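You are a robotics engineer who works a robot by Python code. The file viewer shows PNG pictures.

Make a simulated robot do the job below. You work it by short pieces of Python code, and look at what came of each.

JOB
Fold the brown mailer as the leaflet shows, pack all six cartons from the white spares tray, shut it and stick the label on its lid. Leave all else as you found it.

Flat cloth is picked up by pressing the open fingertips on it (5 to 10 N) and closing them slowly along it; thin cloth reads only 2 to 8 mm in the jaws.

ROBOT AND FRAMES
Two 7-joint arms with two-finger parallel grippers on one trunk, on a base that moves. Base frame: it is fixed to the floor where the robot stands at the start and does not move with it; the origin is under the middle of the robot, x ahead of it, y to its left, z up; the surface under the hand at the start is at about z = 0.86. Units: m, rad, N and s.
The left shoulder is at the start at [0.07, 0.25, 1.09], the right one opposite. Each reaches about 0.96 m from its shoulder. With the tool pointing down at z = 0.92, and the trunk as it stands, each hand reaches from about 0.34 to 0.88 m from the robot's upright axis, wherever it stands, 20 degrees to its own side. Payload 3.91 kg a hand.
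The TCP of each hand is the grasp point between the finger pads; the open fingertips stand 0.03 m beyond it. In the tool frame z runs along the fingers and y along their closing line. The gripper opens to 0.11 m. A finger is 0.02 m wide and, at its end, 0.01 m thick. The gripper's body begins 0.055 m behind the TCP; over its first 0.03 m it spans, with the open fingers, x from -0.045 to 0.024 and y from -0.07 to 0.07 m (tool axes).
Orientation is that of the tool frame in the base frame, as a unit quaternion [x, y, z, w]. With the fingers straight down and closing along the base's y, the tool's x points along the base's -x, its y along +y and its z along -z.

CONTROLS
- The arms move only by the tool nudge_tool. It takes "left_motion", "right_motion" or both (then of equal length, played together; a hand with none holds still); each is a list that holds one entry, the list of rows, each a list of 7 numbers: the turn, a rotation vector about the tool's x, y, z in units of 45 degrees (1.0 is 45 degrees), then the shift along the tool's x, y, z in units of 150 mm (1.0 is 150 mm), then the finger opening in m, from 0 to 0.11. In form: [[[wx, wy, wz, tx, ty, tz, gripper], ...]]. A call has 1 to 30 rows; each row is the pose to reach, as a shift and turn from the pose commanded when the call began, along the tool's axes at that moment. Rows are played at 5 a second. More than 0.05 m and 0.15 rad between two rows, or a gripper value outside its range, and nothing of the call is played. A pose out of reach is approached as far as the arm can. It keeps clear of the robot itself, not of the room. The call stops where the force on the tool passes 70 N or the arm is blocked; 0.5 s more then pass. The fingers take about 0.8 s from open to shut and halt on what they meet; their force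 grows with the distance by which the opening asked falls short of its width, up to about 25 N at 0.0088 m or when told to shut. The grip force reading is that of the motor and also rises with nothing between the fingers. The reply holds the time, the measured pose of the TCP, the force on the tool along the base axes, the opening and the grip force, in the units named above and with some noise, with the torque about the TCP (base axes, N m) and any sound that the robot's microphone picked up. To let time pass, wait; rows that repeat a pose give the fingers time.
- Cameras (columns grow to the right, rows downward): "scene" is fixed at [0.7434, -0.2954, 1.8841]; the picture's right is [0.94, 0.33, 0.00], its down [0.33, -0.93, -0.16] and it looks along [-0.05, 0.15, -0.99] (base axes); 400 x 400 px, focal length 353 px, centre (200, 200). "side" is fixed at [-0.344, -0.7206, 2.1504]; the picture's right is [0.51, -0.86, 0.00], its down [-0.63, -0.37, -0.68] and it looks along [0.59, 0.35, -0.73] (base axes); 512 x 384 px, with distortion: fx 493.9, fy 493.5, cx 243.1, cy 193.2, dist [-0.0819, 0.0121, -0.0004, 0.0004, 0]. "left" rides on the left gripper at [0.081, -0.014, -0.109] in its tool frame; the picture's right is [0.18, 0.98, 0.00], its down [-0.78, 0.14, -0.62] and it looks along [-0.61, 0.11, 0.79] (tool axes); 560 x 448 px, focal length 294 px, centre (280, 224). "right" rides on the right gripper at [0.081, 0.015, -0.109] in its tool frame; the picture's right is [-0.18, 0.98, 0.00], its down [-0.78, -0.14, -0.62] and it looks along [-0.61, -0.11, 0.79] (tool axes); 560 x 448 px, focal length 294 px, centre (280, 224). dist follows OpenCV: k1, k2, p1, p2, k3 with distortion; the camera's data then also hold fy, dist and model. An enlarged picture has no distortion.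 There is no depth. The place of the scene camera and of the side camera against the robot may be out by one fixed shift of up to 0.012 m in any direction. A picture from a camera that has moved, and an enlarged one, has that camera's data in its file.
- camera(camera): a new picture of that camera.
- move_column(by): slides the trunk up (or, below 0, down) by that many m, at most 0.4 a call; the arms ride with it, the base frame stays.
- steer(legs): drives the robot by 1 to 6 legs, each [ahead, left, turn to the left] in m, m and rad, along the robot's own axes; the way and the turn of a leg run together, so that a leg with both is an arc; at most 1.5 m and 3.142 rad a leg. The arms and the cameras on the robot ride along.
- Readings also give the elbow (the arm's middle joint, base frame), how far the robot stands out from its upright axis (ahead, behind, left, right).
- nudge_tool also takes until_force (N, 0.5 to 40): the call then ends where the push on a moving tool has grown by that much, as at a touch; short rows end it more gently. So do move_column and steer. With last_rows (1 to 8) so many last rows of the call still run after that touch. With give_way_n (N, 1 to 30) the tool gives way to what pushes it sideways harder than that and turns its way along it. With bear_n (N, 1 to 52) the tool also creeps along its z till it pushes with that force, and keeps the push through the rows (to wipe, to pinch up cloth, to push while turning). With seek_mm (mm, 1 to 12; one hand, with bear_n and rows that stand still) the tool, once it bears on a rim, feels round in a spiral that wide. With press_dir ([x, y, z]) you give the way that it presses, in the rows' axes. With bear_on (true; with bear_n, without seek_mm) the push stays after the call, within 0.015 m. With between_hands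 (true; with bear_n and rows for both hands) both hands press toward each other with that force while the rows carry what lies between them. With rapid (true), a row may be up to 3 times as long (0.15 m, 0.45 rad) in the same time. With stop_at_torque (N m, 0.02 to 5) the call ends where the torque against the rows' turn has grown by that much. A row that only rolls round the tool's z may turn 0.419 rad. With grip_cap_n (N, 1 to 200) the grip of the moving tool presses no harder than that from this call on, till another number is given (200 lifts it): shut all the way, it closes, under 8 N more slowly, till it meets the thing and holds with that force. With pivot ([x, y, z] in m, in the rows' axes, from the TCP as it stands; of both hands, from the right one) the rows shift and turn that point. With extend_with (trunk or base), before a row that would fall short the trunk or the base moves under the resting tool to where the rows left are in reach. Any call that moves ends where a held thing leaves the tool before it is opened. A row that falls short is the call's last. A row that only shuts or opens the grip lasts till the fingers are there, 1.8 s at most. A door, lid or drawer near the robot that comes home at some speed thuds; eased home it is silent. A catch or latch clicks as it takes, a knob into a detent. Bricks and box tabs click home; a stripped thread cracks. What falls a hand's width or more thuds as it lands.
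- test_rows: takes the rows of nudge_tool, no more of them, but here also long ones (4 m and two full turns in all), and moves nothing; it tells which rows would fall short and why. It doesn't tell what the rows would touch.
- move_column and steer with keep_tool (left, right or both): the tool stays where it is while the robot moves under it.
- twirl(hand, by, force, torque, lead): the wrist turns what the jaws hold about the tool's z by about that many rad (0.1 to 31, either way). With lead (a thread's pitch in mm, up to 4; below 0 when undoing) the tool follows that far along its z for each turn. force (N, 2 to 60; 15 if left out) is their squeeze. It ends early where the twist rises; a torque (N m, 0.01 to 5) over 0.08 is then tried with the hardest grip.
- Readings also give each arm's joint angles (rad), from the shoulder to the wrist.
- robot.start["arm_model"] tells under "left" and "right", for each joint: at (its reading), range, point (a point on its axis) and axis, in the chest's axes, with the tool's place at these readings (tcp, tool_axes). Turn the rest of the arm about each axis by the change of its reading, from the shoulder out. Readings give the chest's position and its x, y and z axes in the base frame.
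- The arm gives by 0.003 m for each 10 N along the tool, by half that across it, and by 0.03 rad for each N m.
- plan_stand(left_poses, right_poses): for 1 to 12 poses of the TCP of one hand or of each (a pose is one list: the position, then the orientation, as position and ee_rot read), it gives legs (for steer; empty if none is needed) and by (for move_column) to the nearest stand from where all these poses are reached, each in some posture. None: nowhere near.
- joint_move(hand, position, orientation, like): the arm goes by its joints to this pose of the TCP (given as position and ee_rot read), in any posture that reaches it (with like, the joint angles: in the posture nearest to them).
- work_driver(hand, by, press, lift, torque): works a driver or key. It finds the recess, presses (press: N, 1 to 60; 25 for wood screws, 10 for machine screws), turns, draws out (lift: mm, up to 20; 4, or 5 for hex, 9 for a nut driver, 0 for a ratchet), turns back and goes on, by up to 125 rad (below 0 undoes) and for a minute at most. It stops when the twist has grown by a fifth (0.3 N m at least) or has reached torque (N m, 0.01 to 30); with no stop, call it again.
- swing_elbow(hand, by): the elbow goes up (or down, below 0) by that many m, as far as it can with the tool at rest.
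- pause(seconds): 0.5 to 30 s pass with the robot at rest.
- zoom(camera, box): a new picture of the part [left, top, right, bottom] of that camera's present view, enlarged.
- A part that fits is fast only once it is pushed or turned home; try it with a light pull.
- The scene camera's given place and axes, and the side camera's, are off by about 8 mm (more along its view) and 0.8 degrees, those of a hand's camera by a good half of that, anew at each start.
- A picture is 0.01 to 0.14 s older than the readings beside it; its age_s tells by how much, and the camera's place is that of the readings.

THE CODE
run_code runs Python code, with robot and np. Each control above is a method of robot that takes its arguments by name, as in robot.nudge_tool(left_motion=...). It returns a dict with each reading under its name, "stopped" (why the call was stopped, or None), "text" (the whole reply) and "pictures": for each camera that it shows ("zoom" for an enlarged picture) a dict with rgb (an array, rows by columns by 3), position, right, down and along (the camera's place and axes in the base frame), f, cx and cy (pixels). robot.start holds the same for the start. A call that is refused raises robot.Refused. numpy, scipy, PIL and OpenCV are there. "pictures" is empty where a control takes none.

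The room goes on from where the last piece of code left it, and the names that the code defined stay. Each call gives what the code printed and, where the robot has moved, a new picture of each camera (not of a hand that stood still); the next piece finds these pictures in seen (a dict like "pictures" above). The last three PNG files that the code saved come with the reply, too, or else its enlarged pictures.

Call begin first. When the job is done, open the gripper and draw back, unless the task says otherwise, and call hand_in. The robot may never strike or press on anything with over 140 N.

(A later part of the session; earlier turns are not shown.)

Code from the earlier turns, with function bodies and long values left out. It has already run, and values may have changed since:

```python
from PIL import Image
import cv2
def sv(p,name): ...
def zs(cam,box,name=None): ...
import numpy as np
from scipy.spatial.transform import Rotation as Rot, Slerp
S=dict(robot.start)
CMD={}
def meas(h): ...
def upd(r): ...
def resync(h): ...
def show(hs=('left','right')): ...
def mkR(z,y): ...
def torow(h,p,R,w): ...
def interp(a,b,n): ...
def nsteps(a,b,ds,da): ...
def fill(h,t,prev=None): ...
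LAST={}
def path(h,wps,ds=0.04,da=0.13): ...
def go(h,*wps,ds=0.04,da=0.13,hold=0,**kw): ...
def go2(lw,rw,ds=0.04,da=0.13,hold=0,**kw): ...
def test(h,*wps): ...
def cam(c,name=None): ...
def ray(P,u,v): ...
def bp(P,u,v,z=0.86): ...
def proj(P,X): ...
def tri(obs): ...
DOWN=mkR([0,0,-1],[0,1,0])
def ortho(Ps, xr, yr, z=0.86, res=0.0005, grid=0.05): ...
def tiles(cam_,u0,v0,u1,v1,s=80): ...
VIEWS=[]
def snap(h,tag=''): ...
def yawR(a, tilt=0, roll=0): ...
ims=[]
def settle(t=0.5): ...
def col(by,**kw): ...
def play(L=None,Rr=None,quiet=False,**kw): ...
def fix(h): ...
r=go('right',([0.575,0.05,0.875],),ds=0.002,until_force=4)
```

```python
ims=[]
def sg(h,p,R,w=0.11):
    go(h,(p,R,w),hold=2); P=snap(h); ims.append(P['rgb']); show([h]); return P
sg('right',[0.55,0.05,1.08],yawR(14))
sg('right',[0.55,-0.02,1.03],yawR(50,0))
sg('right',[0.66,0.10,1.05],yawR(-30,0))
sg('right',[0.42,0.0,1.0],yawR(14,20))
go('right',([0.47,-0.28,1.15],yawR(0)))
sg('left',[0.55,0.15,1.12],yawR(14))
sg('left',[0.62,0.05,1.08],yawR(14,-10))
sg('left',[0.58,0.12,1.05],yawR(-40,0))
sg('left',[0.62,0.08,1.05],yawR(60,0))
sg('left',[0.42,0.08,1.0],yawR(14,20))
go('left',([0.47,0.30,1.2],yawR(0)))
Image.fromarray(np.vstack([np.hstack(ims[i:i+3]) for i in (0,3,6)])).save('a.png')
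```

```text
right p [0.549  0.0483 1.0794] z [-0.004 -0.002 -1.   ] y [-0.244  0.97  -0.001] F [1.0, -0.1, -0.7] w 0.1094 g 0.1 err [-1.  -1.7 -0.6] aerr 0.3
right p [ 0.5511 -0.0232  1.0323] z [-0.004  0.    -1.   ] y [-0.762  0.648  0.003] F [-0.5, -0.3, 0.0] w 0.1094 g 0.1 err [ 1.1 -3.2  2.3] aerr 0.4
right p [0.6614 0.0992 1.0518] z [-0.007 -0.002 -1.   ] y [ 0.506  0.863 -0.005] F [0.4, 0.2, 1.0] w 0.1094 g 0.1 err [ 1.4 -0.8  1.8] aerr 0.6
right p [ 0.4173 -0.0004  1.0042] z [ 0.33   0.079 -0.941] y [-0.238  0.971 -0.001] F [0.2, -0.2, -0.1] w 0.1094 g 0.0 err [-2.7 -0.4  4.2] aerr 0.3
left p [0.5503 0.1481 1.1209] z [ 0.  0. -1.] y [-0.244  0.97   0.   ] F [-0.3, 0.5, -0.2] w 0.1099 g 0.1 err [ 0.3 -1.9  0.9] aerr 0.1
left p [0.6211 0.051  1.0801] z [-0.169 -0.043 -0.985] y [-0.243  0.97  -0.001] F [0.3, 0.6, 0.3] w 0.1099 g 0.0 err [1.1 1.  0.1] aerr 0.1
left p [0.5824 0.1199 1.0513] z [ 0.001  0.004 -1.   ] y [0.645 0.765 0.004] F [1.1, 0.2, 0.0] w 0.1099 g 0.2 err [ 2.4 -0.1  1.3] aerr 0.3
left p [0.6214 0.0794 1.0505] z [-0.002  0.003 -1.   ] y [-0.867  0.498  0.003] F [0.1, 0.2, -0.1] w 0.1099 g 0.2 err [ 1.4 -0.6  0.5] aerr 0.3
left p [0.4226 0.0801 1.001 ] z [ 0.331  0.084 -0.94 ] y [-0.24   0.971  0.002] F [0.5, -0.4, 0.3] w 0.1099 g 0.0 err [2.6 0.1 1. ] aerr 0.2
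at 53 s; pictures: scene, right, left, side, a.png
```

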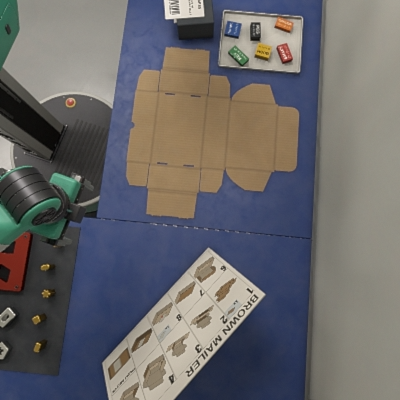

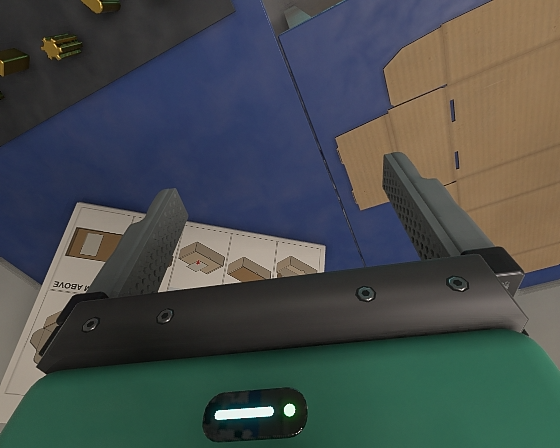

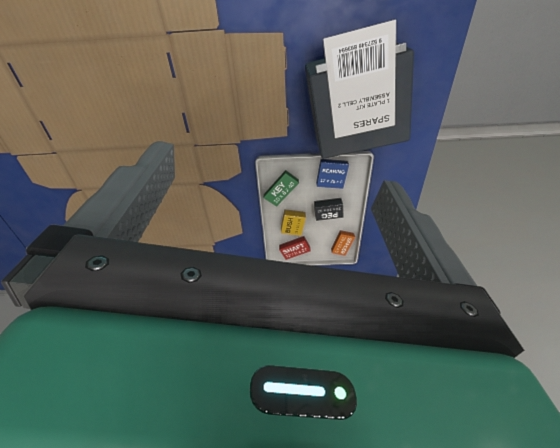

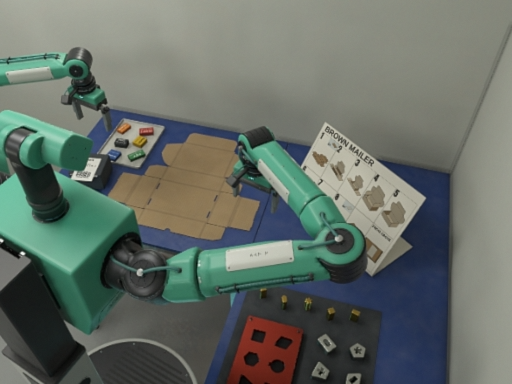

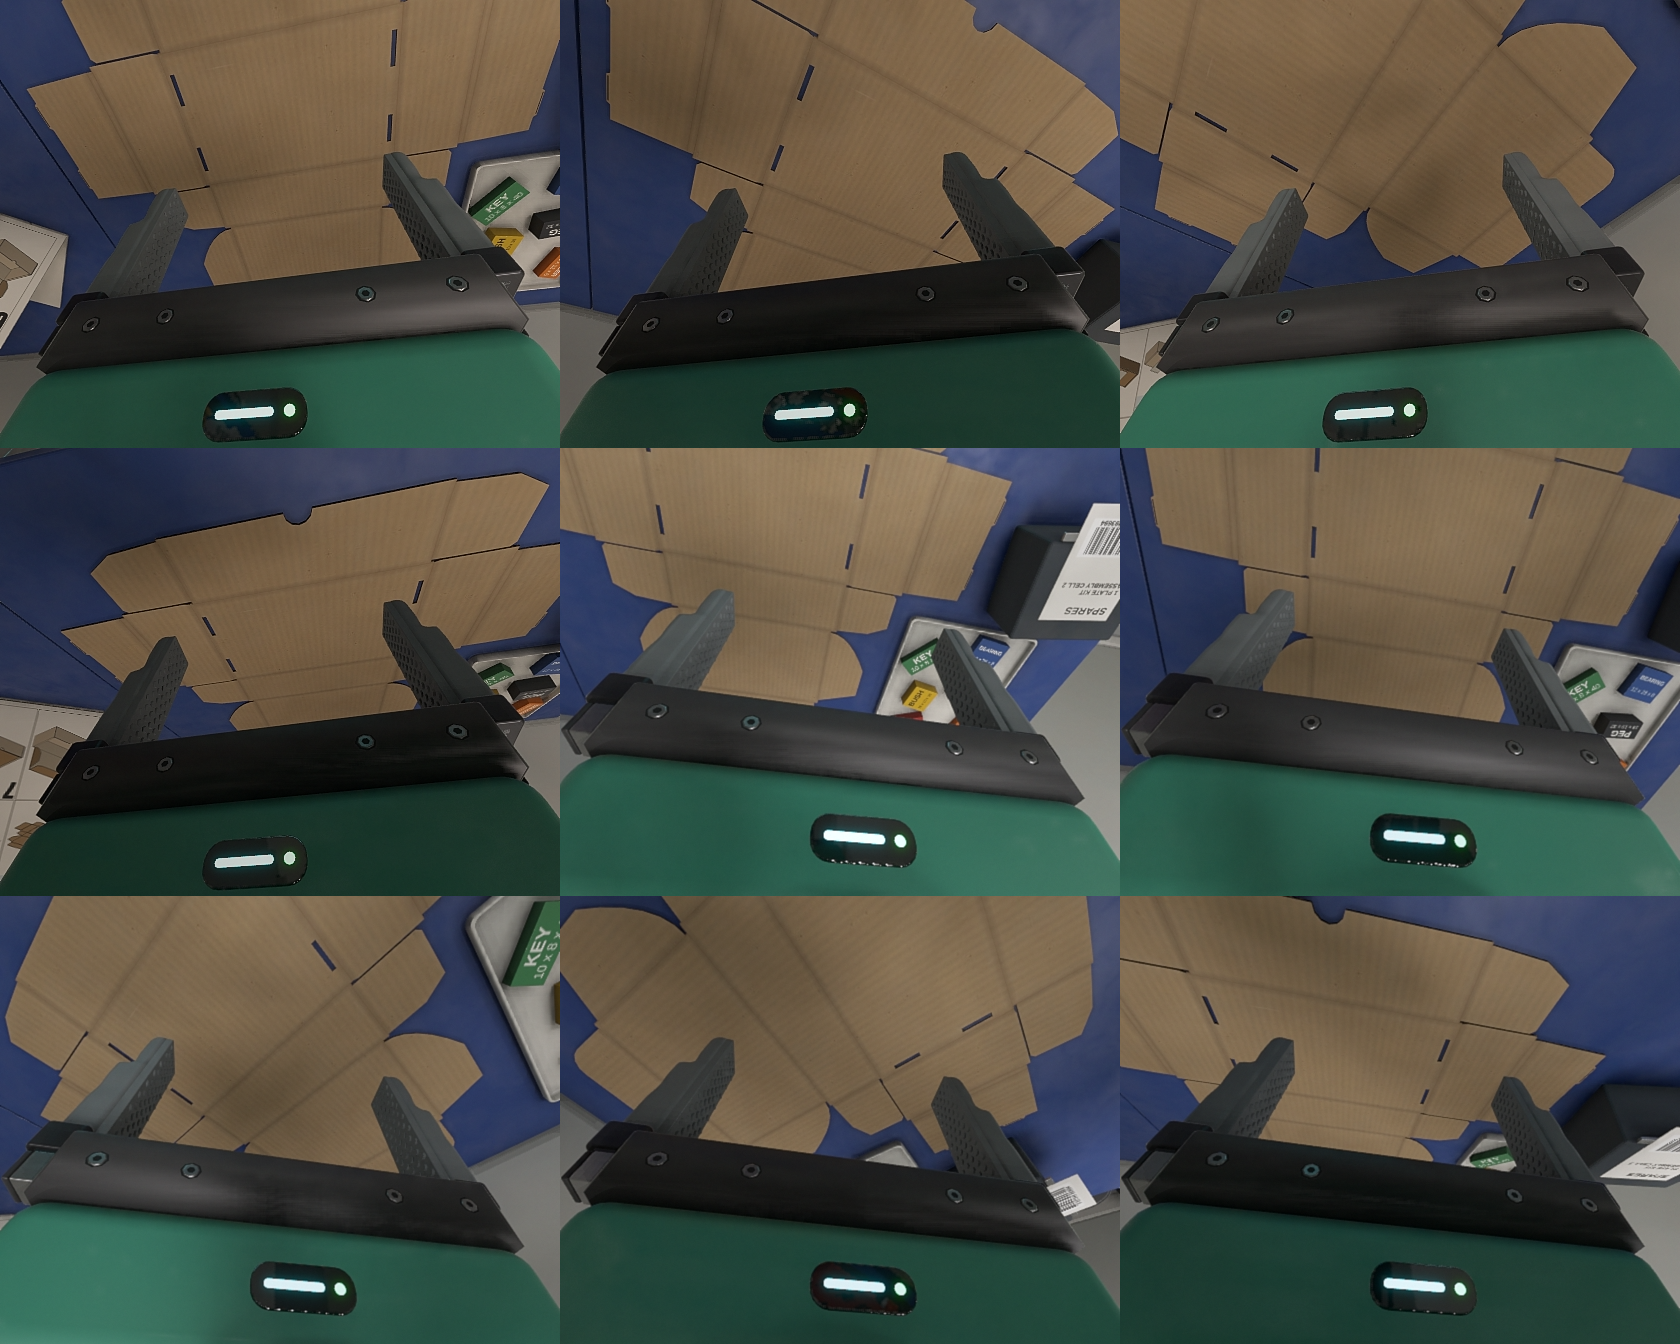

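```python
feat={'sl1':(553,688),'sl2':(586,817),'sr1':(913,598),'sr2':(946,727),
'Lw_b':(291,705),'Lw_f':(346,927),'Rw_b':(1154,488),'Rw_f':(1209,711),
'eFL':(503,992),'eFR':(1101,841),'notch':(809,935),'eBL':(398,575),'eBR':(998,424),
'dL':(368,348),'dR':(916,210),'tL':(459,280),'tR':(803,193),'hL':(514,511),'hR':(866,421),'tuckL':(452,168),'tuckR':(765,98),
'cBL':(528,631),'cBR':(908,537),'cFR':(972,784),'cFL':(592,880),'nL':(476,908),'nR':(1086,757)}
F0={k:np.array([0.98-v*0.0006,0.5-u*0.0006,0.862]) for k,(u,v) in feat.items()}
Ts=tiles('scene',110,0,320,230)
SD=[zs('side',[u,v,u+96,v+72]) for u in (100,175) for v in (125,180)]
def chan(im):
    im=im.astype(np.float32); return (im[...,0]-im[...,2])/(im.sum(2)+30)
def patch(Ps,c,half):
    return ortho(Ps,(c[0]-half,c[0]+half-1e-9),(c[1]-half,c[1]+half-1e-9),z=c[2],res=0.0005,grid=0)
OBS=[]
groups=[('scene',Ts),('side',SD)]+[(P['h'],[P]) for P in VIEWS]
for gi,(g,Ps) in enumerate(groups):
    for k,c in F0.items():
        t=patch(Ts,c,0.02); s=patch(Ps,c,0.045)
        if (s[50:130,50:130].sum(2)==0).mean()>0.02: continue
        m=cv2.matchTemplate(chan(s),chan(t),cv2.TM_CCOEFF_NORMED)
        _,mx,_,loc=cv2.minMaxLoc(m)
        if mx<0.88: continue
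        X=c+np.array([-(loc[1]-50),-(loc[0]-50),0])*0.0005
        o=np.array(Ps[0]['position']); d=(X-o)/np.linalg.norm(X-o)
        OBS.append((gi,g,k,o,d,Ps[0],mx))
from collections import Counter
print(Counter([(o[0],o[1]) for o in OBS]))
from scipy.optimize import least_squares
keys=list(F0); cams=['scene','side','left','right']
def corr(g,P,x6,o,d):
    if g in('left','right'):
        R=P['R']; return o+R.apply(x6[:3]), (R*Rot.from_rotvec(x6[3:])*R.inv()).apply(d)
    return o+x6[:3],Rot.from_rotvec(x6[3:]).apply(d)
def res(x,ret=False):
    out=[]
    for gi,g,k,o,d,P,mx in OBS:
        o2,d2=corr(g,P,x[6*cams.index(g):][:6],o,d)
        X=x[24+3*keys.index(k):][:3]; v=X-o2
        out.append((v-d2*(v@d2))/0.0008)
    if ret: return np.array(out)
    pr=[x[:24]/np.tile([0.006]*3+[0.012]*3,4)]
    pr.append([(x[24+3*keys.index(k)+2]-0.8622)/0.0003 for k in('sl1','sl2','sr1','sr2')])
    pr.append((x[26::3]-0.863)/0.02)
    return np.r_[np.concatenate(out),np.concatenate(pr)]
x0=np.r_[np.zeros(24),np.concatenate([F0[k] for k in keys])]
sol=least_squares(res,x0,loss='soft_l1',x_scale=0.001)
x=sol.x; print('rms mm',np.sqrt((res(x,True)**2).sum(1).mean())*0.8, np.median(np.linalg.norm(res(x,True),axis=1))*0.8)
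CAL={g:x[6*i:6*i+6].copy() for i,g in enumerate(cams)}; print(CAL)
F1={k:x[24+3*i:27+3*i] for i,k in enumerate(keys)}
for k in keys: print(k,F1[k],sum(o[2]==k for o in OBS))
```

```text
Counter({(0, 'scene'): 27, (1, 'side'): 17, (9, 'right'): 12, (14, 'left'): 11, (2, 'right'): 10, (3, 'right'): 10, (5, 'right'): 10, (11, 'left'): 10, (7, 'right'): 9, (13, 'left'): 9, (10, 'right'): 8, (15, 'left'): 8, (4, 'right'): 7, (12, 'left'): 7, (8, 'right'): 6, (6, 'right'): 1})
rms mm 4.127681126531495 0.6015871566243646
{'scene': array([-0.0004,  0.0123, -0.0083, -0.0025, -0.0044,  0.0019]), 'side': array([ 0.0016,  0.0017, -0.0032, -0.001 , -0.0043,  0.001 ]), 'left': array([-0.0019,  0.0004, -0.0026,  0.0039, -0.0036, -0.0098]), 'right': array([ 0.0024,  0.0007, -0.0024,  0.0008, -0.    , -0.0064])}
sl1 [0.5721 0.1725 0.8622] 11
sl2 [0.4955 0.1528 0.8621] 10
sr1 [ 0.6261 -0.0408  0.8622] 12
sr2 [ 0.5496 -0.0603  0.8622] 9
Lw_b [0.5622 0.3279 0.8616] 7
Lw_f [0.431  0.2939 0.8639] 5
Rw_b [ 0.6916 -0.1836  0.8638] 8
Rw_f [ 0.5591 -0.2167  0.8633] 7
eFL [0.3917 0.2027 0.8611] 3
eFR [ 0.4821 -0.1528  0.863 ] 3
notch [0.4257 0.0205 0.8618] 3
eBL [0.6389 0.2644 0.8631] 8
eBR [ 0.7299 -0.0907  0.8634] 10
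dL [0.7743 0.2829 0.8625] 7
dR [ 0.8565 -0.0421  0.8641] 2
tL [0.8142 0.2296 0.8623] 7
tR [0.8664 0.0253 0.8632] 5
hL [0.6772 0.1972 0.8624] 10
hR [ 0.7316 -0.0138  0.8625] 9
tuckL [0.8776 0.2331 0.8659] 5
tuckR [0.9236 0.0485 0.8621] 3
cBL [0.6061 0.1875 0.863 ] 1
cBR [ 0.6623 -0.0377  0.863 ] 1
cFR [ 0.5158 -0.0761  0.863 ] 1
cFL [0.4571 0.1518 0.8571] 2
nL [0.4413 0.2198 0.8605] 5
nR [ 0.5315 -0.1439  0.863 ] 8
at 53 s; pictures: 092_zoom.png, 093_zoom.png, 094_zoom.png
```

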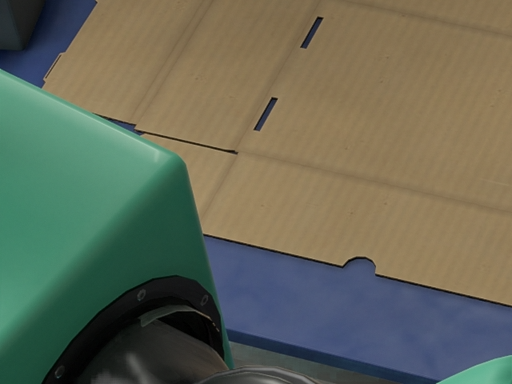

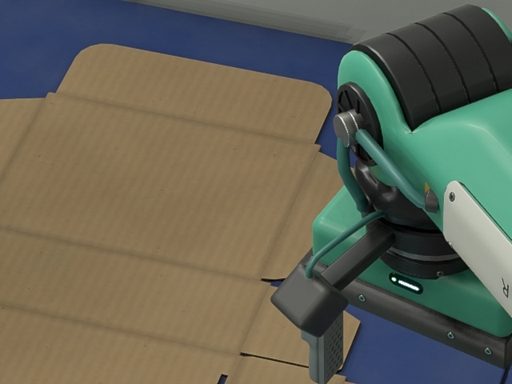

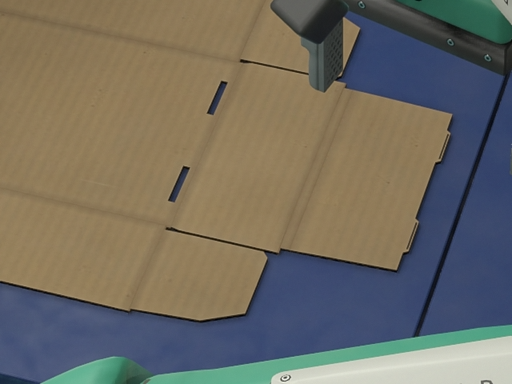

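```python
def calib(P,g):
    P=dict(P); x6=CAL[g]
    if g in('left','right'):
        R=P.get('R') or meas(g)[1]
        dp=R.apply(x6[:3]); dR=R*Rot.from_rotvec(x6[3:])*R.inv()
    else: dp=x6[:3]; dR=Rot.from_rotvec(x6[3:])
    P['position']=np.array(P['position'])+dp
    for k in('right','down','along'): P[k]=dR.apply(np.array(P[k]))
    return P
def cz(c,box,name=None): return calib(zs(c,box,name),c)
def cc(c,name=None): return calib(cam(c,name),c)
BOX={'o':np.array([0.5608,0.0561,0.8595]),'a':14.27}
def B(u,v,w):
    return BOX['o']+Rot.from_euler('z',BOX['a'],degrees=True).apply(np.array([u,v,w],float)/1000)
def Bs(X):
    return BOX['o']+Rot.from_euler('z',BOX['a'],degrees=True).apply(np.array(X,float)/1000)
def toB(p):
    return Rot.from_euler('z',-BOX['a'],degrees=True).apply(np.array(p)-BOX['o'])*1000
def Bd(d): return Rot.from_euler('z',BOX['a'],degrees=True).apply(np.array(d,float))
def orthoB(Ps,ur,vr,w=3,res=0.5,grid=20):
    us=np.arange(ur[1],ur[0],-res); vs=np.arange(vr[1],vr[0],-res)
    U,V=np.meshgrid(us,vs,indexing='ij')
    pts=Bs(np.c_[U.ravel(),V.ravel(),np.full(U.size,w)])
    out=np.zeros(U.shape+(3,),np.uint8)
    for P in Ps:
        uv=proj(P,pts).astype(np.float32)
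        u=uv[:,0].reshape(U.shape)-0.5;v=uv[:,1].reshape(U.shape)-0.5
        H,W=P['rgb'].shape[:2]
        m=(u>=0)&(u<=W-1)&(v>=0)&(v<=H-1)
        im=cv2.remap(np.ascontiguousarray(P['rgb']),u,v,cv2.INTER_LINEAR); out[m]=im[m]
    if grid:
        for x in np.arange(np.ceil(ur[0]/grid)*grid,ur[1],grid):
            i=int(round((ur[1]-x)/res)); cv2.line(out,(0,i),(10,i),(255,255,0),1); cv2.putText(out,'%d'%x,(12,i+4),0,0.35,(255,255,0),1)
        for y in np.arange(np.ceil(vr[0]/grid)*grid,vr[1],grid):
            j=int(round((vr[1]-y)/res)); cv2.line(out,(j,0),(j,10),(255,255,0),1); cv2.putText(out,'%d'%y,(j-12,22),0,0.35,(255,255,0),1)
    return out
Tc=[calib(P,'scene') for P in Ts]
o=orthoB(Tc,(-260,400),(-320,320),res=0.5); Image.fromarray(o).save('a.png')
g=o.astype(float).sum(2)
from scipy.signal import find_peaks
pr=g[:,540:600].mean(1); pk,_=find_peaks(-cv2.GaussianBlur(pr[:,None],(1,7),0)[:,0],prominence=8); print('u creases',400-pk*0.5)
pr=g[780:820,:].mean(0); pk,_=find_peaks(-cv2.GaussianBlur(pr[:,None],(1,7),0)[:,0],prominence=12); print('v creases',320-pk*0.5)
ch=chan(o)>0.08
def edges(a,top): i=np.where(np.diff(a.astype(int))!=0)[0]; return top-(i+0.5)*0.5
print('u edges',edges(ch[:,560],400)); print('v edges',edges(ch[800],320))
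for uu in(-110,110,240,340): print(uu,edges(ch[int((400-uu)*2)],320))
for vv in(150,230,-150,-230): print('v',vv,edges(ch[:,int((320-vv)*2)],400))
```

```text
u creases [ 358.5  291.   197.5  145.5   74.5  -74.5 -147.  -175. ]
v creases [ 295.   193.5  187.   115.5   79.5  -75.  -116.5 -188.  -194.5 -223.5 -266.  -289. ]
u edges [ 394.75  392.75  392.25  389.25  388.75  356.25 -145.25]
v edges [ 314.75  313.75  313.25  311.25  310.75  262.75 -264.75]
-110 [ 181.75 -184.25]
110 [ 182.25 -184.25]
240 [ 314.75  311.75  311.25  309.75  309.25  308.25  307.75  306.75  306.25  304.25  303.75  301.75  246.75  166.75 -168.25]
340 [ 314.75  311.75  310.75  309.75  309.25  308.25  307.75  306.75  306.25  304.25  303.75   98.75 -100.25]
v 150 [ 268.75  182.25  141.25   77.25   76.25  -75.75  -76.75 -140.25]
v 230 [ 69.75 -69.25]
v -150 [ 268.75  179.75  140.75   77.25   75.75  -76.25  -77.25 -140.75]
v -230 [ 69.75 -70.25]
at 53 s; pictures: a.png
```

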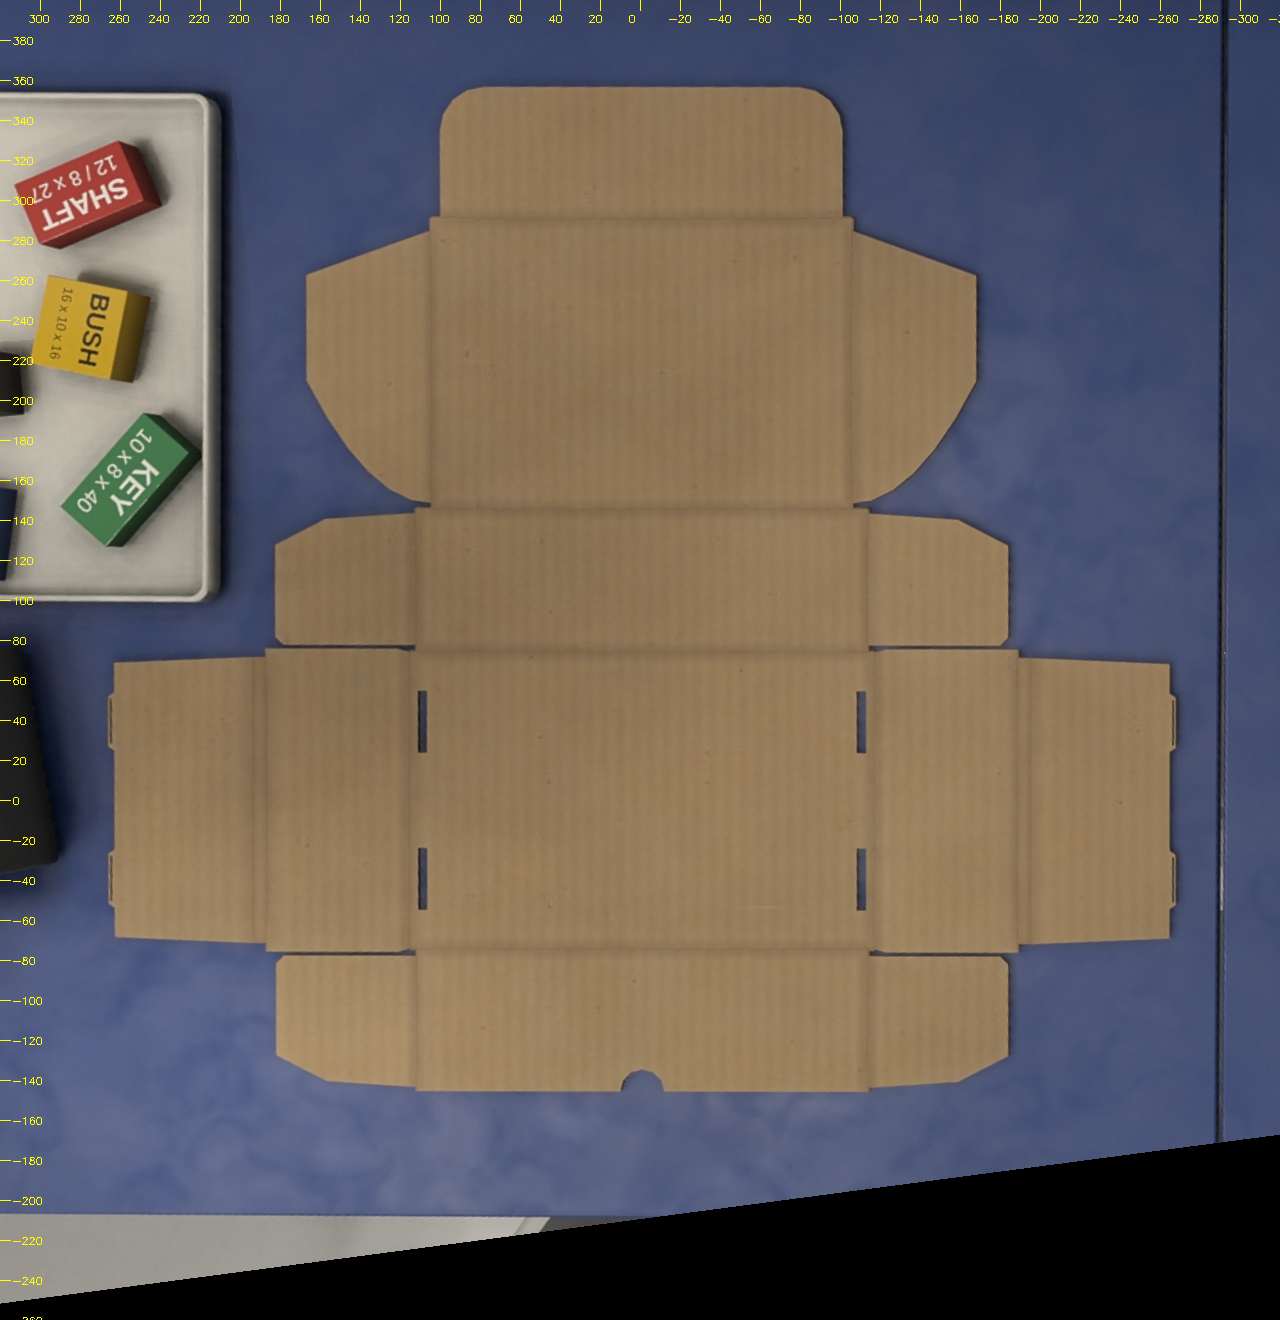

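```python
BOX['o']=B(0,-0.75,0)
def BR(z,y): return mkR(Bd(z),Bd(y))
# FK from arm model
AM=robot.start['arm_model']
def fk(h,q=None):
    m=AM[h]; q=np.array(S[h+'_joint angles'] if q is None else q)
    T=np.eye(4); pts=[]
    for i in range(7):
        pts.append((T@np.r_[m['point'][i],1])[:3])
        a=np.array(m['axis'][i]); R=Rot.from_rotvec(a/np.linalg.norm(a)*(q[i]-m['at'][i])).as_matrix()
        Ti=np.eye(4);Ti[:3,:3]=R;Ti[:3,3]=np.array(m['point'][i])-R@np.array(m['point'][i]); T=T@Ti
    pts.append((T@np.r_[m['tcp'],1])[:3])
    C=np.array(S['chest axes']).T
    return np.array(pts)@C.T+np.array(S['chest position']), C@T[:3,:3]@np.array(m['tool_axes']).T
print(fk('right')[0][-1],S['right_position'])
a=zs('right',[370,140,470,220])['rgb']; b=zs('left',[100,130,200,210])['rgb']
c=zs('side',[215,120,295,200])['rgb']
Image.fromarray(np.hstack([a,b])).save('a.png'); Image.fromarray(c).save('b.png')
test('left',(B(0,90,150),yawR(-76)),(B(0,90,33),))
test('right',(B(-95,-60,150),yawR(-76)),(B(-95,-60,150),yawR(-166)),(B(-95,-60,150),yawR(-256)),(B(-95,-60,33),))
```

```text
[ 0.4665 -0.2804  1.1528] [0.4721, -0.2784, 1.1512]
every row is in reach
right hand would fall short: row 3, 4 (row 3: joint 7 at its end (1 is at the shoulder); short by 0.0 m and 0.419 rad; another posture of the arm reaches the last pose; with extend_with the robot looks for a place from which the rows are in reach)
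at 53 s; pictures: scene, side, a.png, b.png
```

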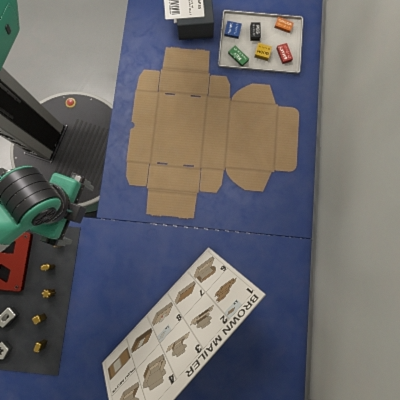

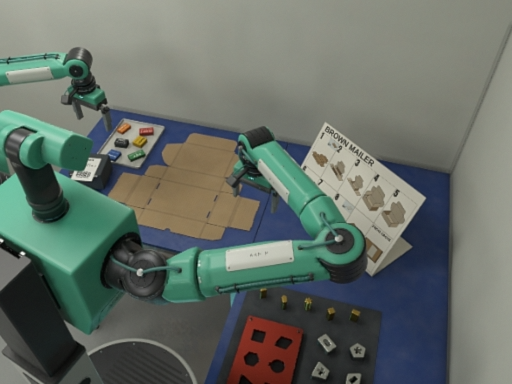

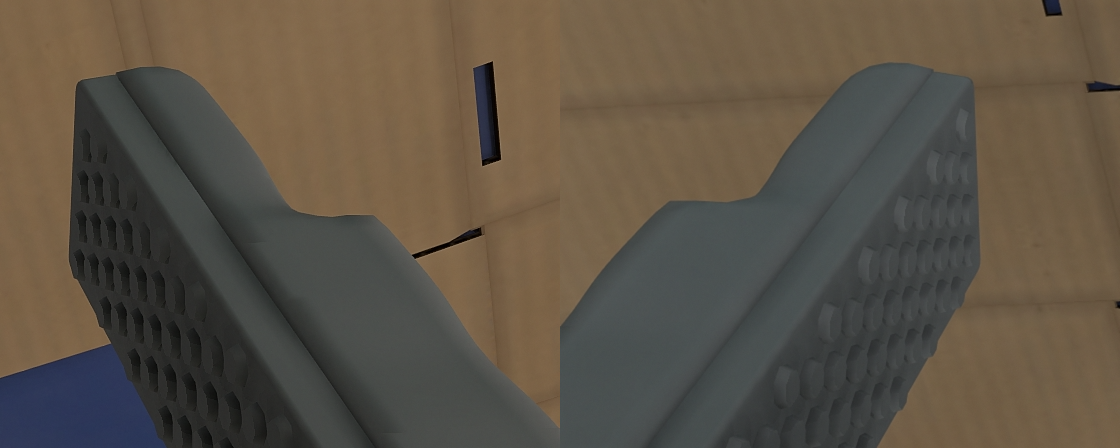

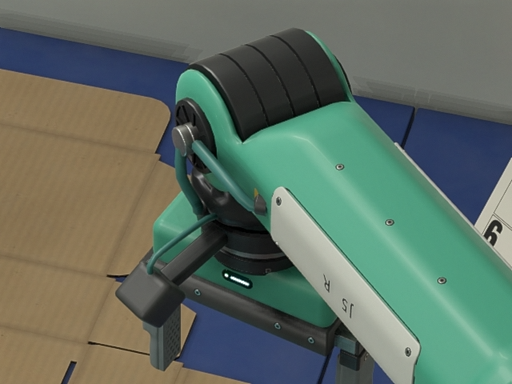

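```python
def tcpfor(Pb,R,off):
    """TCP so that the tool point off (mm, tool axes) lies at box point Pb (mm)"""
    return B(*Pb)-R.apply(np.array(off,float)/1000)
def tipB(h,off):
    p,R=meas(h); return toB(p+R.apply(np.array(off,float)/1000))
def FB(h): return Rot.from_euler('z',-BOX['a'],degrees=True).apply(S[h+'_wrist_force'])
def sd(a): return np.sin(np.radians(a))
def cd(a): return np.cos(np.radians(a))
def bear(h,n,d=(0,0,-1),rows=8,on=True,**kw):
    pd=CMD[h][1].inv().apply(Bd(d))
    P=[tuple(CMD[h])]*rows
    if on: kw['bear_on']=True
    a=dict(bear_n=n,press_dir=[float(x) for x in pd],**kw)
    return play(L=P,**a) if h=='left' else play(Rr=P,**a)
RL=BR([0,-sd(25),-cd(25)],[1,0,0]); print(RL.as_matrix())
RR=BR([sd(3),0,-cd(3)],[1,0,0])
go('left',(tcpfor((25,95,150),RL,(10,0,30)),RL,0.07))
go('left',(tcpfor((25,95,12),RL,(10,0,30)),),hold=1); fix('left'); show(['left']); print(tipB('left',(10,0,30)))
go('right',(tcpfor((-156,-40,150),RR,(0,-50,30)),RR,0.10))
go('right',(tcpfor((-156,-40,15),RR,(0,-50,30)),),hold=1); fix('right'); show(['right']); print(tipB('right',(0,-50,30)),tipB('right',(0,50,30)))
print(S['left_joint angles'],S['right_joint angles'])
```

```text
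[[-0.2234  0.9691  0.1042]
 [ 0.8783  0.2465 -0.4096]
 [-0.4226 -0.     -0.9063]]
left p [0.5617 0.1579 0.9048] z [ 0.107 -0.407 -0.907] y [0.969 0.248 0.003] F [-0.5, 0.6, -0.1] w 0.0699 g 0.0 err [0.8 0.8 1.9] aerr 0.2
[26.0597 95.6358 13.8774]
right p [ 0.4685 -0.0098  0.9088] z [ 0.048  0.013 -0.999] y [0.969 0.243 0.05 ] F [0.0, 0.0, -0.5] w 0.0994 g 0.0 err [2.  0.1 1.7] aerr 0.3
[-154.1335  -40.1571   16.8385] [-54.2592 -40.5273  21.8365]
[1.485, 0.815, -1.915, 1.845, 1.534, -0.778, -0.325] [1.681, 0.26, -2.103, 1.92, -1.71, 1.054, -0.133]
at 64 s; pictures: scene, right, left, side
```

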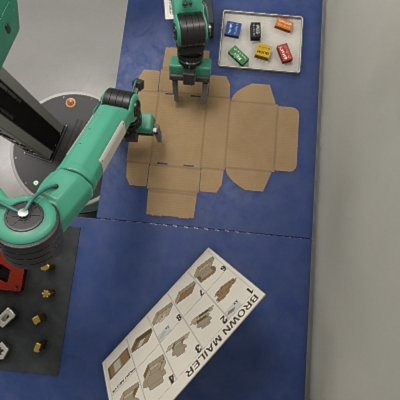

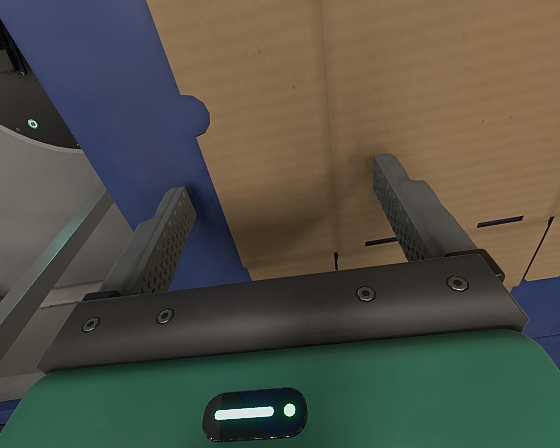

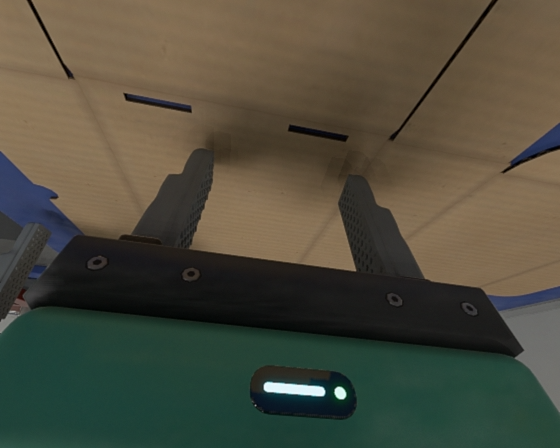

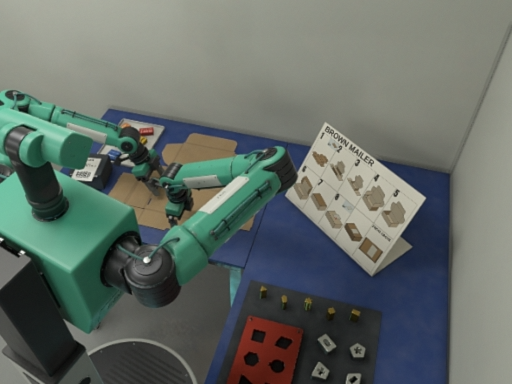

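```python
def rel(h,d,**kw):
    return go(h,(CMD[h][0]+Bd(d)/1000,),**kw)
rel('left',(0,0,-16),ds=0.002,until_force=4); print(tipB('left',(10,0,30)),FB('left'))
bear('left',18); print(tipB('left',(10,0,30)),FB('left'))
rel('right',(0,0,-22),ds=0.002,until_force=3); print(tipB('right',(0,-50,30)),FB('right'))
settle(); print(tipB('right',(0,-50,30)),FB('right'),FB('left'))
zs('right',[130,140,270,252],'a.png')
```

```text
>> stopped in row 8 (left hand): the force on the tool changed by as much as was asked; the commanded pose now lies on the row's line, as far along as the tool got
STOPPED stopped in row 8 (left hand): the force on the tool changed by as much as was asked; the commanded pose now lies on the row's line, as far along as the tool got
[26.914  96.9662  4.8774] [-1.0661  0.2711  1.2   ]
[26.6438 96.6412  4.5983] [-2.9993  2.001  18.    ]
  >> stopped in row 9 (right hand): the force on the tool changed by as much as was asked; the commanded pose now lies on the row's line, as far along as the tool got
STOPPED stopped in row 9 (right hand): the force on the tool changed by as much as was asked; the commanded pose now lies on the row's line, as far along as the tool got
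[-155.8881  -40.0948    1.2794] [1.4834 0.9641 2.1   ]
[-155.8875  -39.9567    1.2789] [0.4633 0.6045 0.9   ] [-2.4161  2.2655 17.3   ]
at 71 s; pictures: scene, right, left, side, a.png
```

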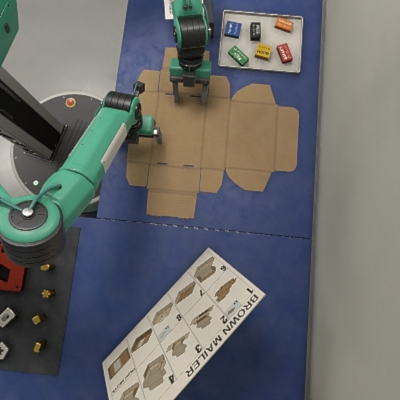

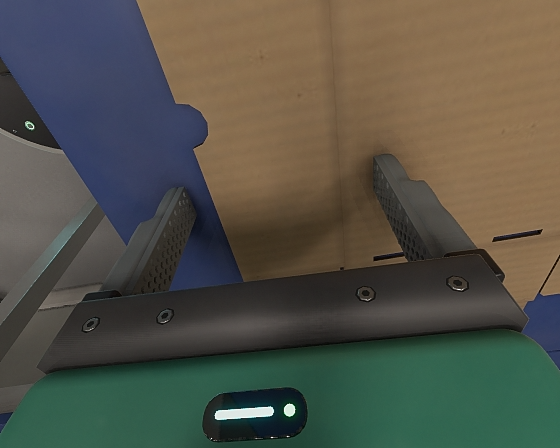

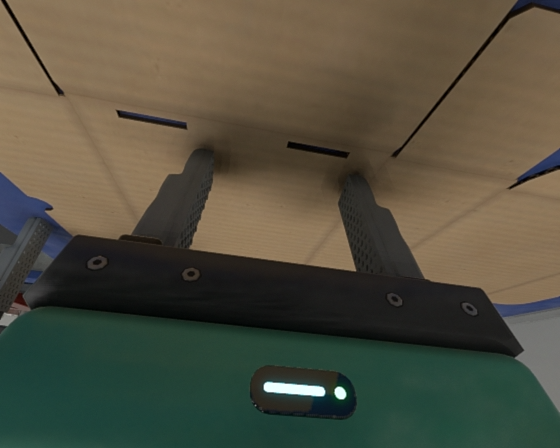

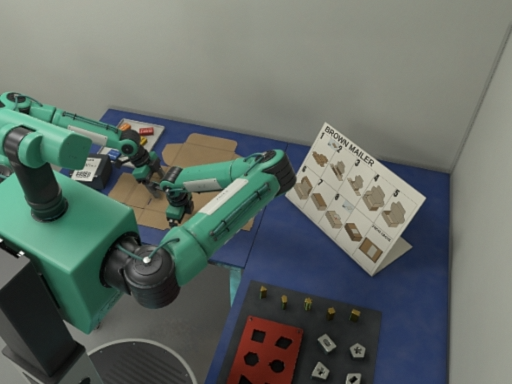

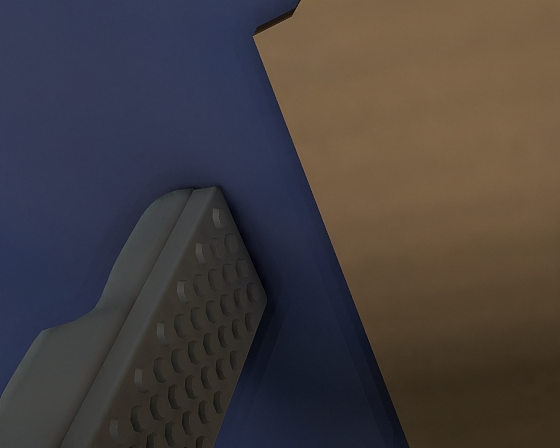

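```python
OFF=(0,-50,30)
rel('right',(8,0,0),ds=0.002,hold=1); print(tipB('right',OFF),FB('right'))
for i in range(5):
    rel('right',(1.5,0,0),hold=2); print(tipB('right',OFF),FB('right'),FB('left'),S['right_width'])
    if FB('right')[0]<-4: break
zs('right',[130,140,270,252],'a.png')
```

```text
[-147.1782  -40.2279    0.8023] [-0.7983  0.5126  1.2   ]
[-145.7292  -39.9711    0.9123] [-2.5198  0.6409  2.    ] [-0.0902  1.6739 19.2   ] 0.0998
[-144.5361  -40.6369    2.5914] [-1.0711 -0.9658  1.9   ] [-1.6145  2.5775 18.    ] 0.1
[-144.1246  -40.662     0.7031] [-0.9512 -1.3058  1.5   ] [-2.0268  2.5792 19.6   ] 0.0999
[-142.2731  -40.4342    0.3282] [-4.5931 -2.2369  2.4   ] [-1.6179  1.7529 18.7   ] 0.1003
at 76 s; pictures: scene, right, side, a.png
```

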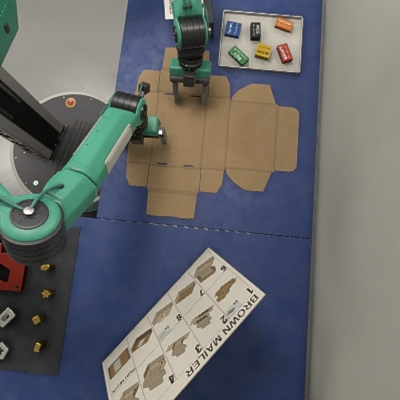

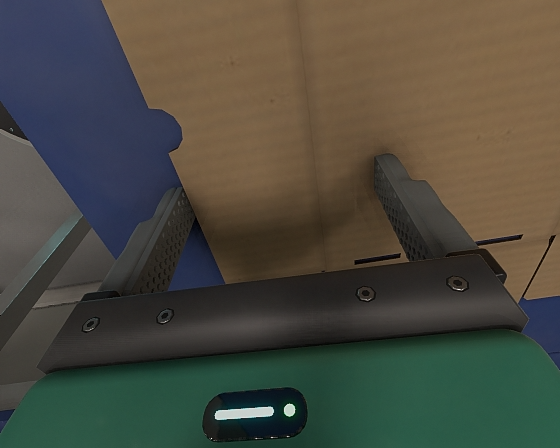

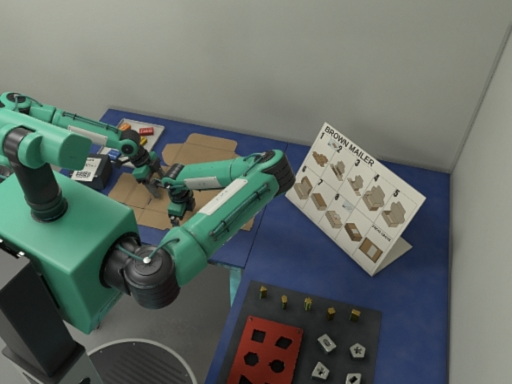

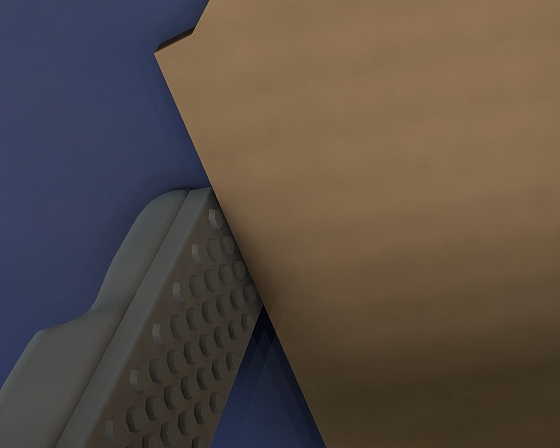

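```python
def arc_bear(h,dirB,L,a0,a1,n,N,pre=3):
    p0,R0,w=CMD[h]; d=np.array(dirB,float)
    P=[(p0,R0,w)]*pre
    for a in np.linspace(a0,a1,n+1)[1:]:
        P.append((p0+Bd(d*L*(cd(a0)-cd(a))+np.array([0,0,L*(sd(a)-sd(a0))]))/1000,R0,w))
    am=a0
    pd=R0.inv().apply(Bd(d))
    a=dict(bear_n=N,press_dir=[float(x) for x in pd])
    return play(L=P,**a) if h=='left' else play(Rr=P,**a)
arc_bear('right',(1,0,0),71,0,16,10,4)
print(tipB('right',OFF),FB('right'),FB('left'),S['right_width'])
settle(); print(tipB('right',OFF),FB('right'),FB('left'),S['right_width'])
zs('right',[130,140,270,252],'a.png')
zs('side',[120,160,240,250],'b.png')
```

```text
[-131.9538  -40.5116   19.9671] [-0.1462 -0.1692 -0.3   ] [-3.3836  2.9243 19.2   ] 0.0995
[-131.9538  -40.5116   19.8671] [ 0.5832  0.2644 -0.2   ] [-1.6162  2.1652 18.1   ] 0.0995
at 79 s; pictures: scene, right, side, a.png, b.png
```

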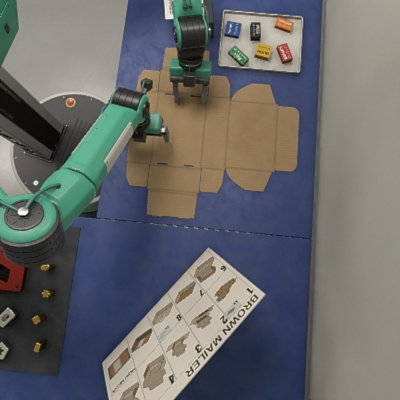

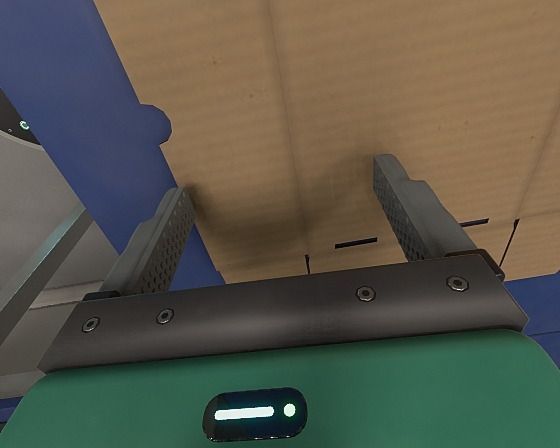

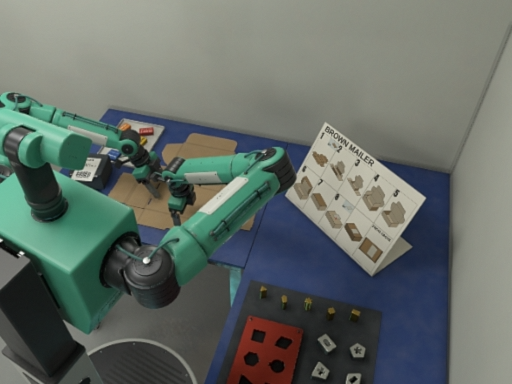

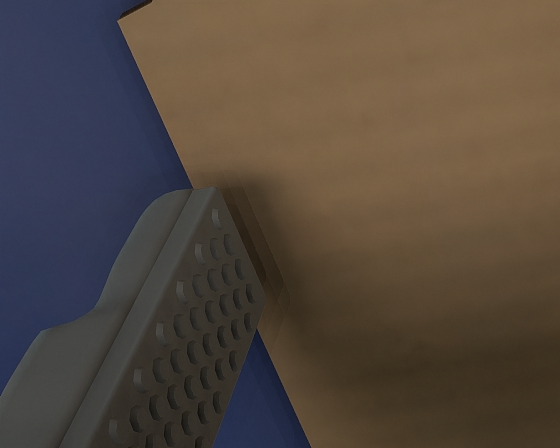

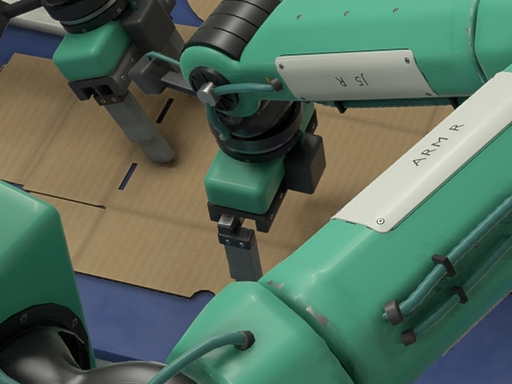

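```python
def locate(Ps,ks=None,thr=0.85):
    out={}
    for k in (ks or F1):
        c=F1[k]
        t=patch(Tc,c,0.02); s=patch(Ps,c,0.045)
        if (s[50:130,50:130].sum(2)==0).mean()>0.02: continue
        m=cv2.matchTemplate(chan(s),chan(t),cv2.TM_CCOEFF_NORMED)
        _,mx,_,loc=cv2.minMaxLoc(m)
        if mx<thr: continue
        out[k]=Rot.from_euler('z',-BOX['a'],degrees=True).apply(np.array([-(loc[1]-50),-(loc[0]-50),0])*0.5)[:2].round(1)
    return out
def ctiles(u0,v0,u1,v1,s=80): return [calib(P,'scene') for P in tiles('scene',u0,v0,u1,v1,s)]
print('scene',locate(ctiles(110,0,320,230)))
Pz=cz('side',[120,160,240,250]); print('side',locate([Pz]))
Pr=cc('right'); print('right',locate([Pr]))
Pl=cz('left',[0,100,200,260],'a.png')
```

```text
scene {'sr1': array([ 0.4, -0.6]), 'sr2': array([ 0.4, -0.6]), 'Lw_b': array([-0.1, -0.5]), 'Lw_f': array([-0.2, -1. ]), 'Rw_b': array([ 1. , -0.2]), 'Rw_f': array([ 0.8, -0.7]), 'eFL': array([-0.1, -0.5]), 'eFR': array([ 0.4, -0.6]), 'eBL': array([-0.1, -0.5]), 'eBR': array([ 1. , -0.2]), 'dL': array([0., 0.]), 'dR': array([1.1, 0.2]), 'tL': array([0.1, 0.5]), 'tR': array([0.6, 0.4]), 'hL': array([0., 0.]), 'hR': array([ 1. , -0.2]), 'tuckL': array([0.1, 0.5]), 'tuckR': array([0.6, 0.4]), 'cBR': array([ 0.8, -0.7]), 'cFR': array([ 0.8, -0.7]), 'cFL': array([-0.1, -0.5]), 'nL': array([-0.2, -1. ]), 'nR': array([ 0.8, -0.7])}
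side {'sl2': array([-0.7, -0.8])}
right {'sr2': array([2.4, 1.4]), 'notch': array([ 1.5, -0.4])}
at 79 s; pictures: a.png
```

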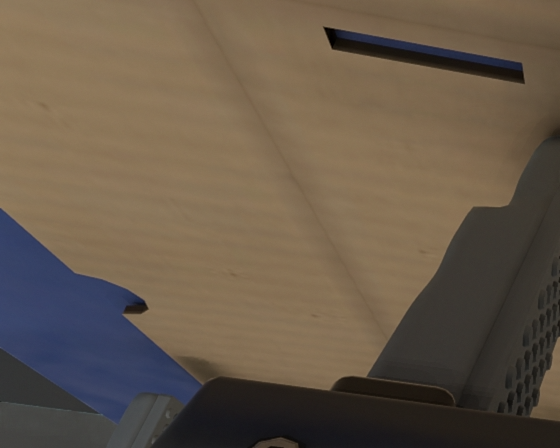

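```python
RR=BR([sd(2),0,-cd(2)],[1,0,0])
resync('right')
go('right',(tcpfor((-151,-40,20),RR,OFF),RR),(tcpfor((-151,-40,8),RR,OFF),RR),hold=1)
rel('right',(0,0,-12),ds=0.002,until_force=3,quiet=True); print(tipB('right',OFF),FB('right'))
rel('right',(5,0,0),ds=0.002,hold=1); print(tipB('right',OFF),FB('right'))
for i in range(6):
    rel('right',(1.5,0,0),hold=2); print(tipB('right',OFF),FB('right'),FB('left'),S['right_width'])
    if FB('right')[0]<-8: break
ims=[zs('right',[130,140,270,252])['rgb']]
for i in range(3):
    rel('right',(0.3,0,3),hold=2); print(tipB('right',OFF),FB('right'),FB('left'),S['right_width'])
    ims.append(zs('right',[130,140,270,252])['rgb'])
Image.fromarray(np.vstack([np.hstack(ims[:2]),np.hstack(ims[2:])])).save('a.png')
```

```text
[-151.0028  -38.7273    0.5929] [ 0.8229 -0.4157  1.9   ]
[-145.556   -39.0946    1.7564] [ 0.8986  0.2874 -0.4   ]
[-145.6951  -37.6926    1.5555] [ 0.5339  0.0706 -1.    ] [-0.1871  1.6985 16.6   ] 0.0995
[-144.1266  -39.6393    0.5555] [-0.2134  1.1893  0.3   ] [ 0.0527  1.0184 16.2   ] 0.0995
[-141.776   -40.134     0.4555] [-1.0151  0.8773 -0.9   ] [-0.2594  1.8201 16.1   ] 0.0999
[-141.3895  -40.2153    0.7334] [-3.5416 -0.1311 -0.8   ] [ 1.1255  2.3965 17.    ] 0.1001
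[-142.3699  -40.9954    2.9318] [-4.4486 -2.48   -0.4   ] [ 0.4224  2.4722 19.2   ] 0.1004
[-142.181   -41.8736    0.643 ] [-7.4563 -2.5405 -0.2   ] [ 1.3406  1.6195 18.7   ] 0.1008
[-140.37    -41.7744    2.8485] [-5.8283 -1.8195  0.5   ] [ 1.9237  1.8839 17.4   ] 0.1007
[-140.8003  -40.2032    7.5269] [-5.9779 -2.8133 -1.5   ] [ 1.0778  2.615  18.3   ] 0.1007
[-140.7295  -40.8933   10.2491] [-5.9303 -3.0318 -1.8   ] [-0.2543  3.057  17.5   ] 0.1005
at 89 s; pictures: scene, right, side, a.png
```

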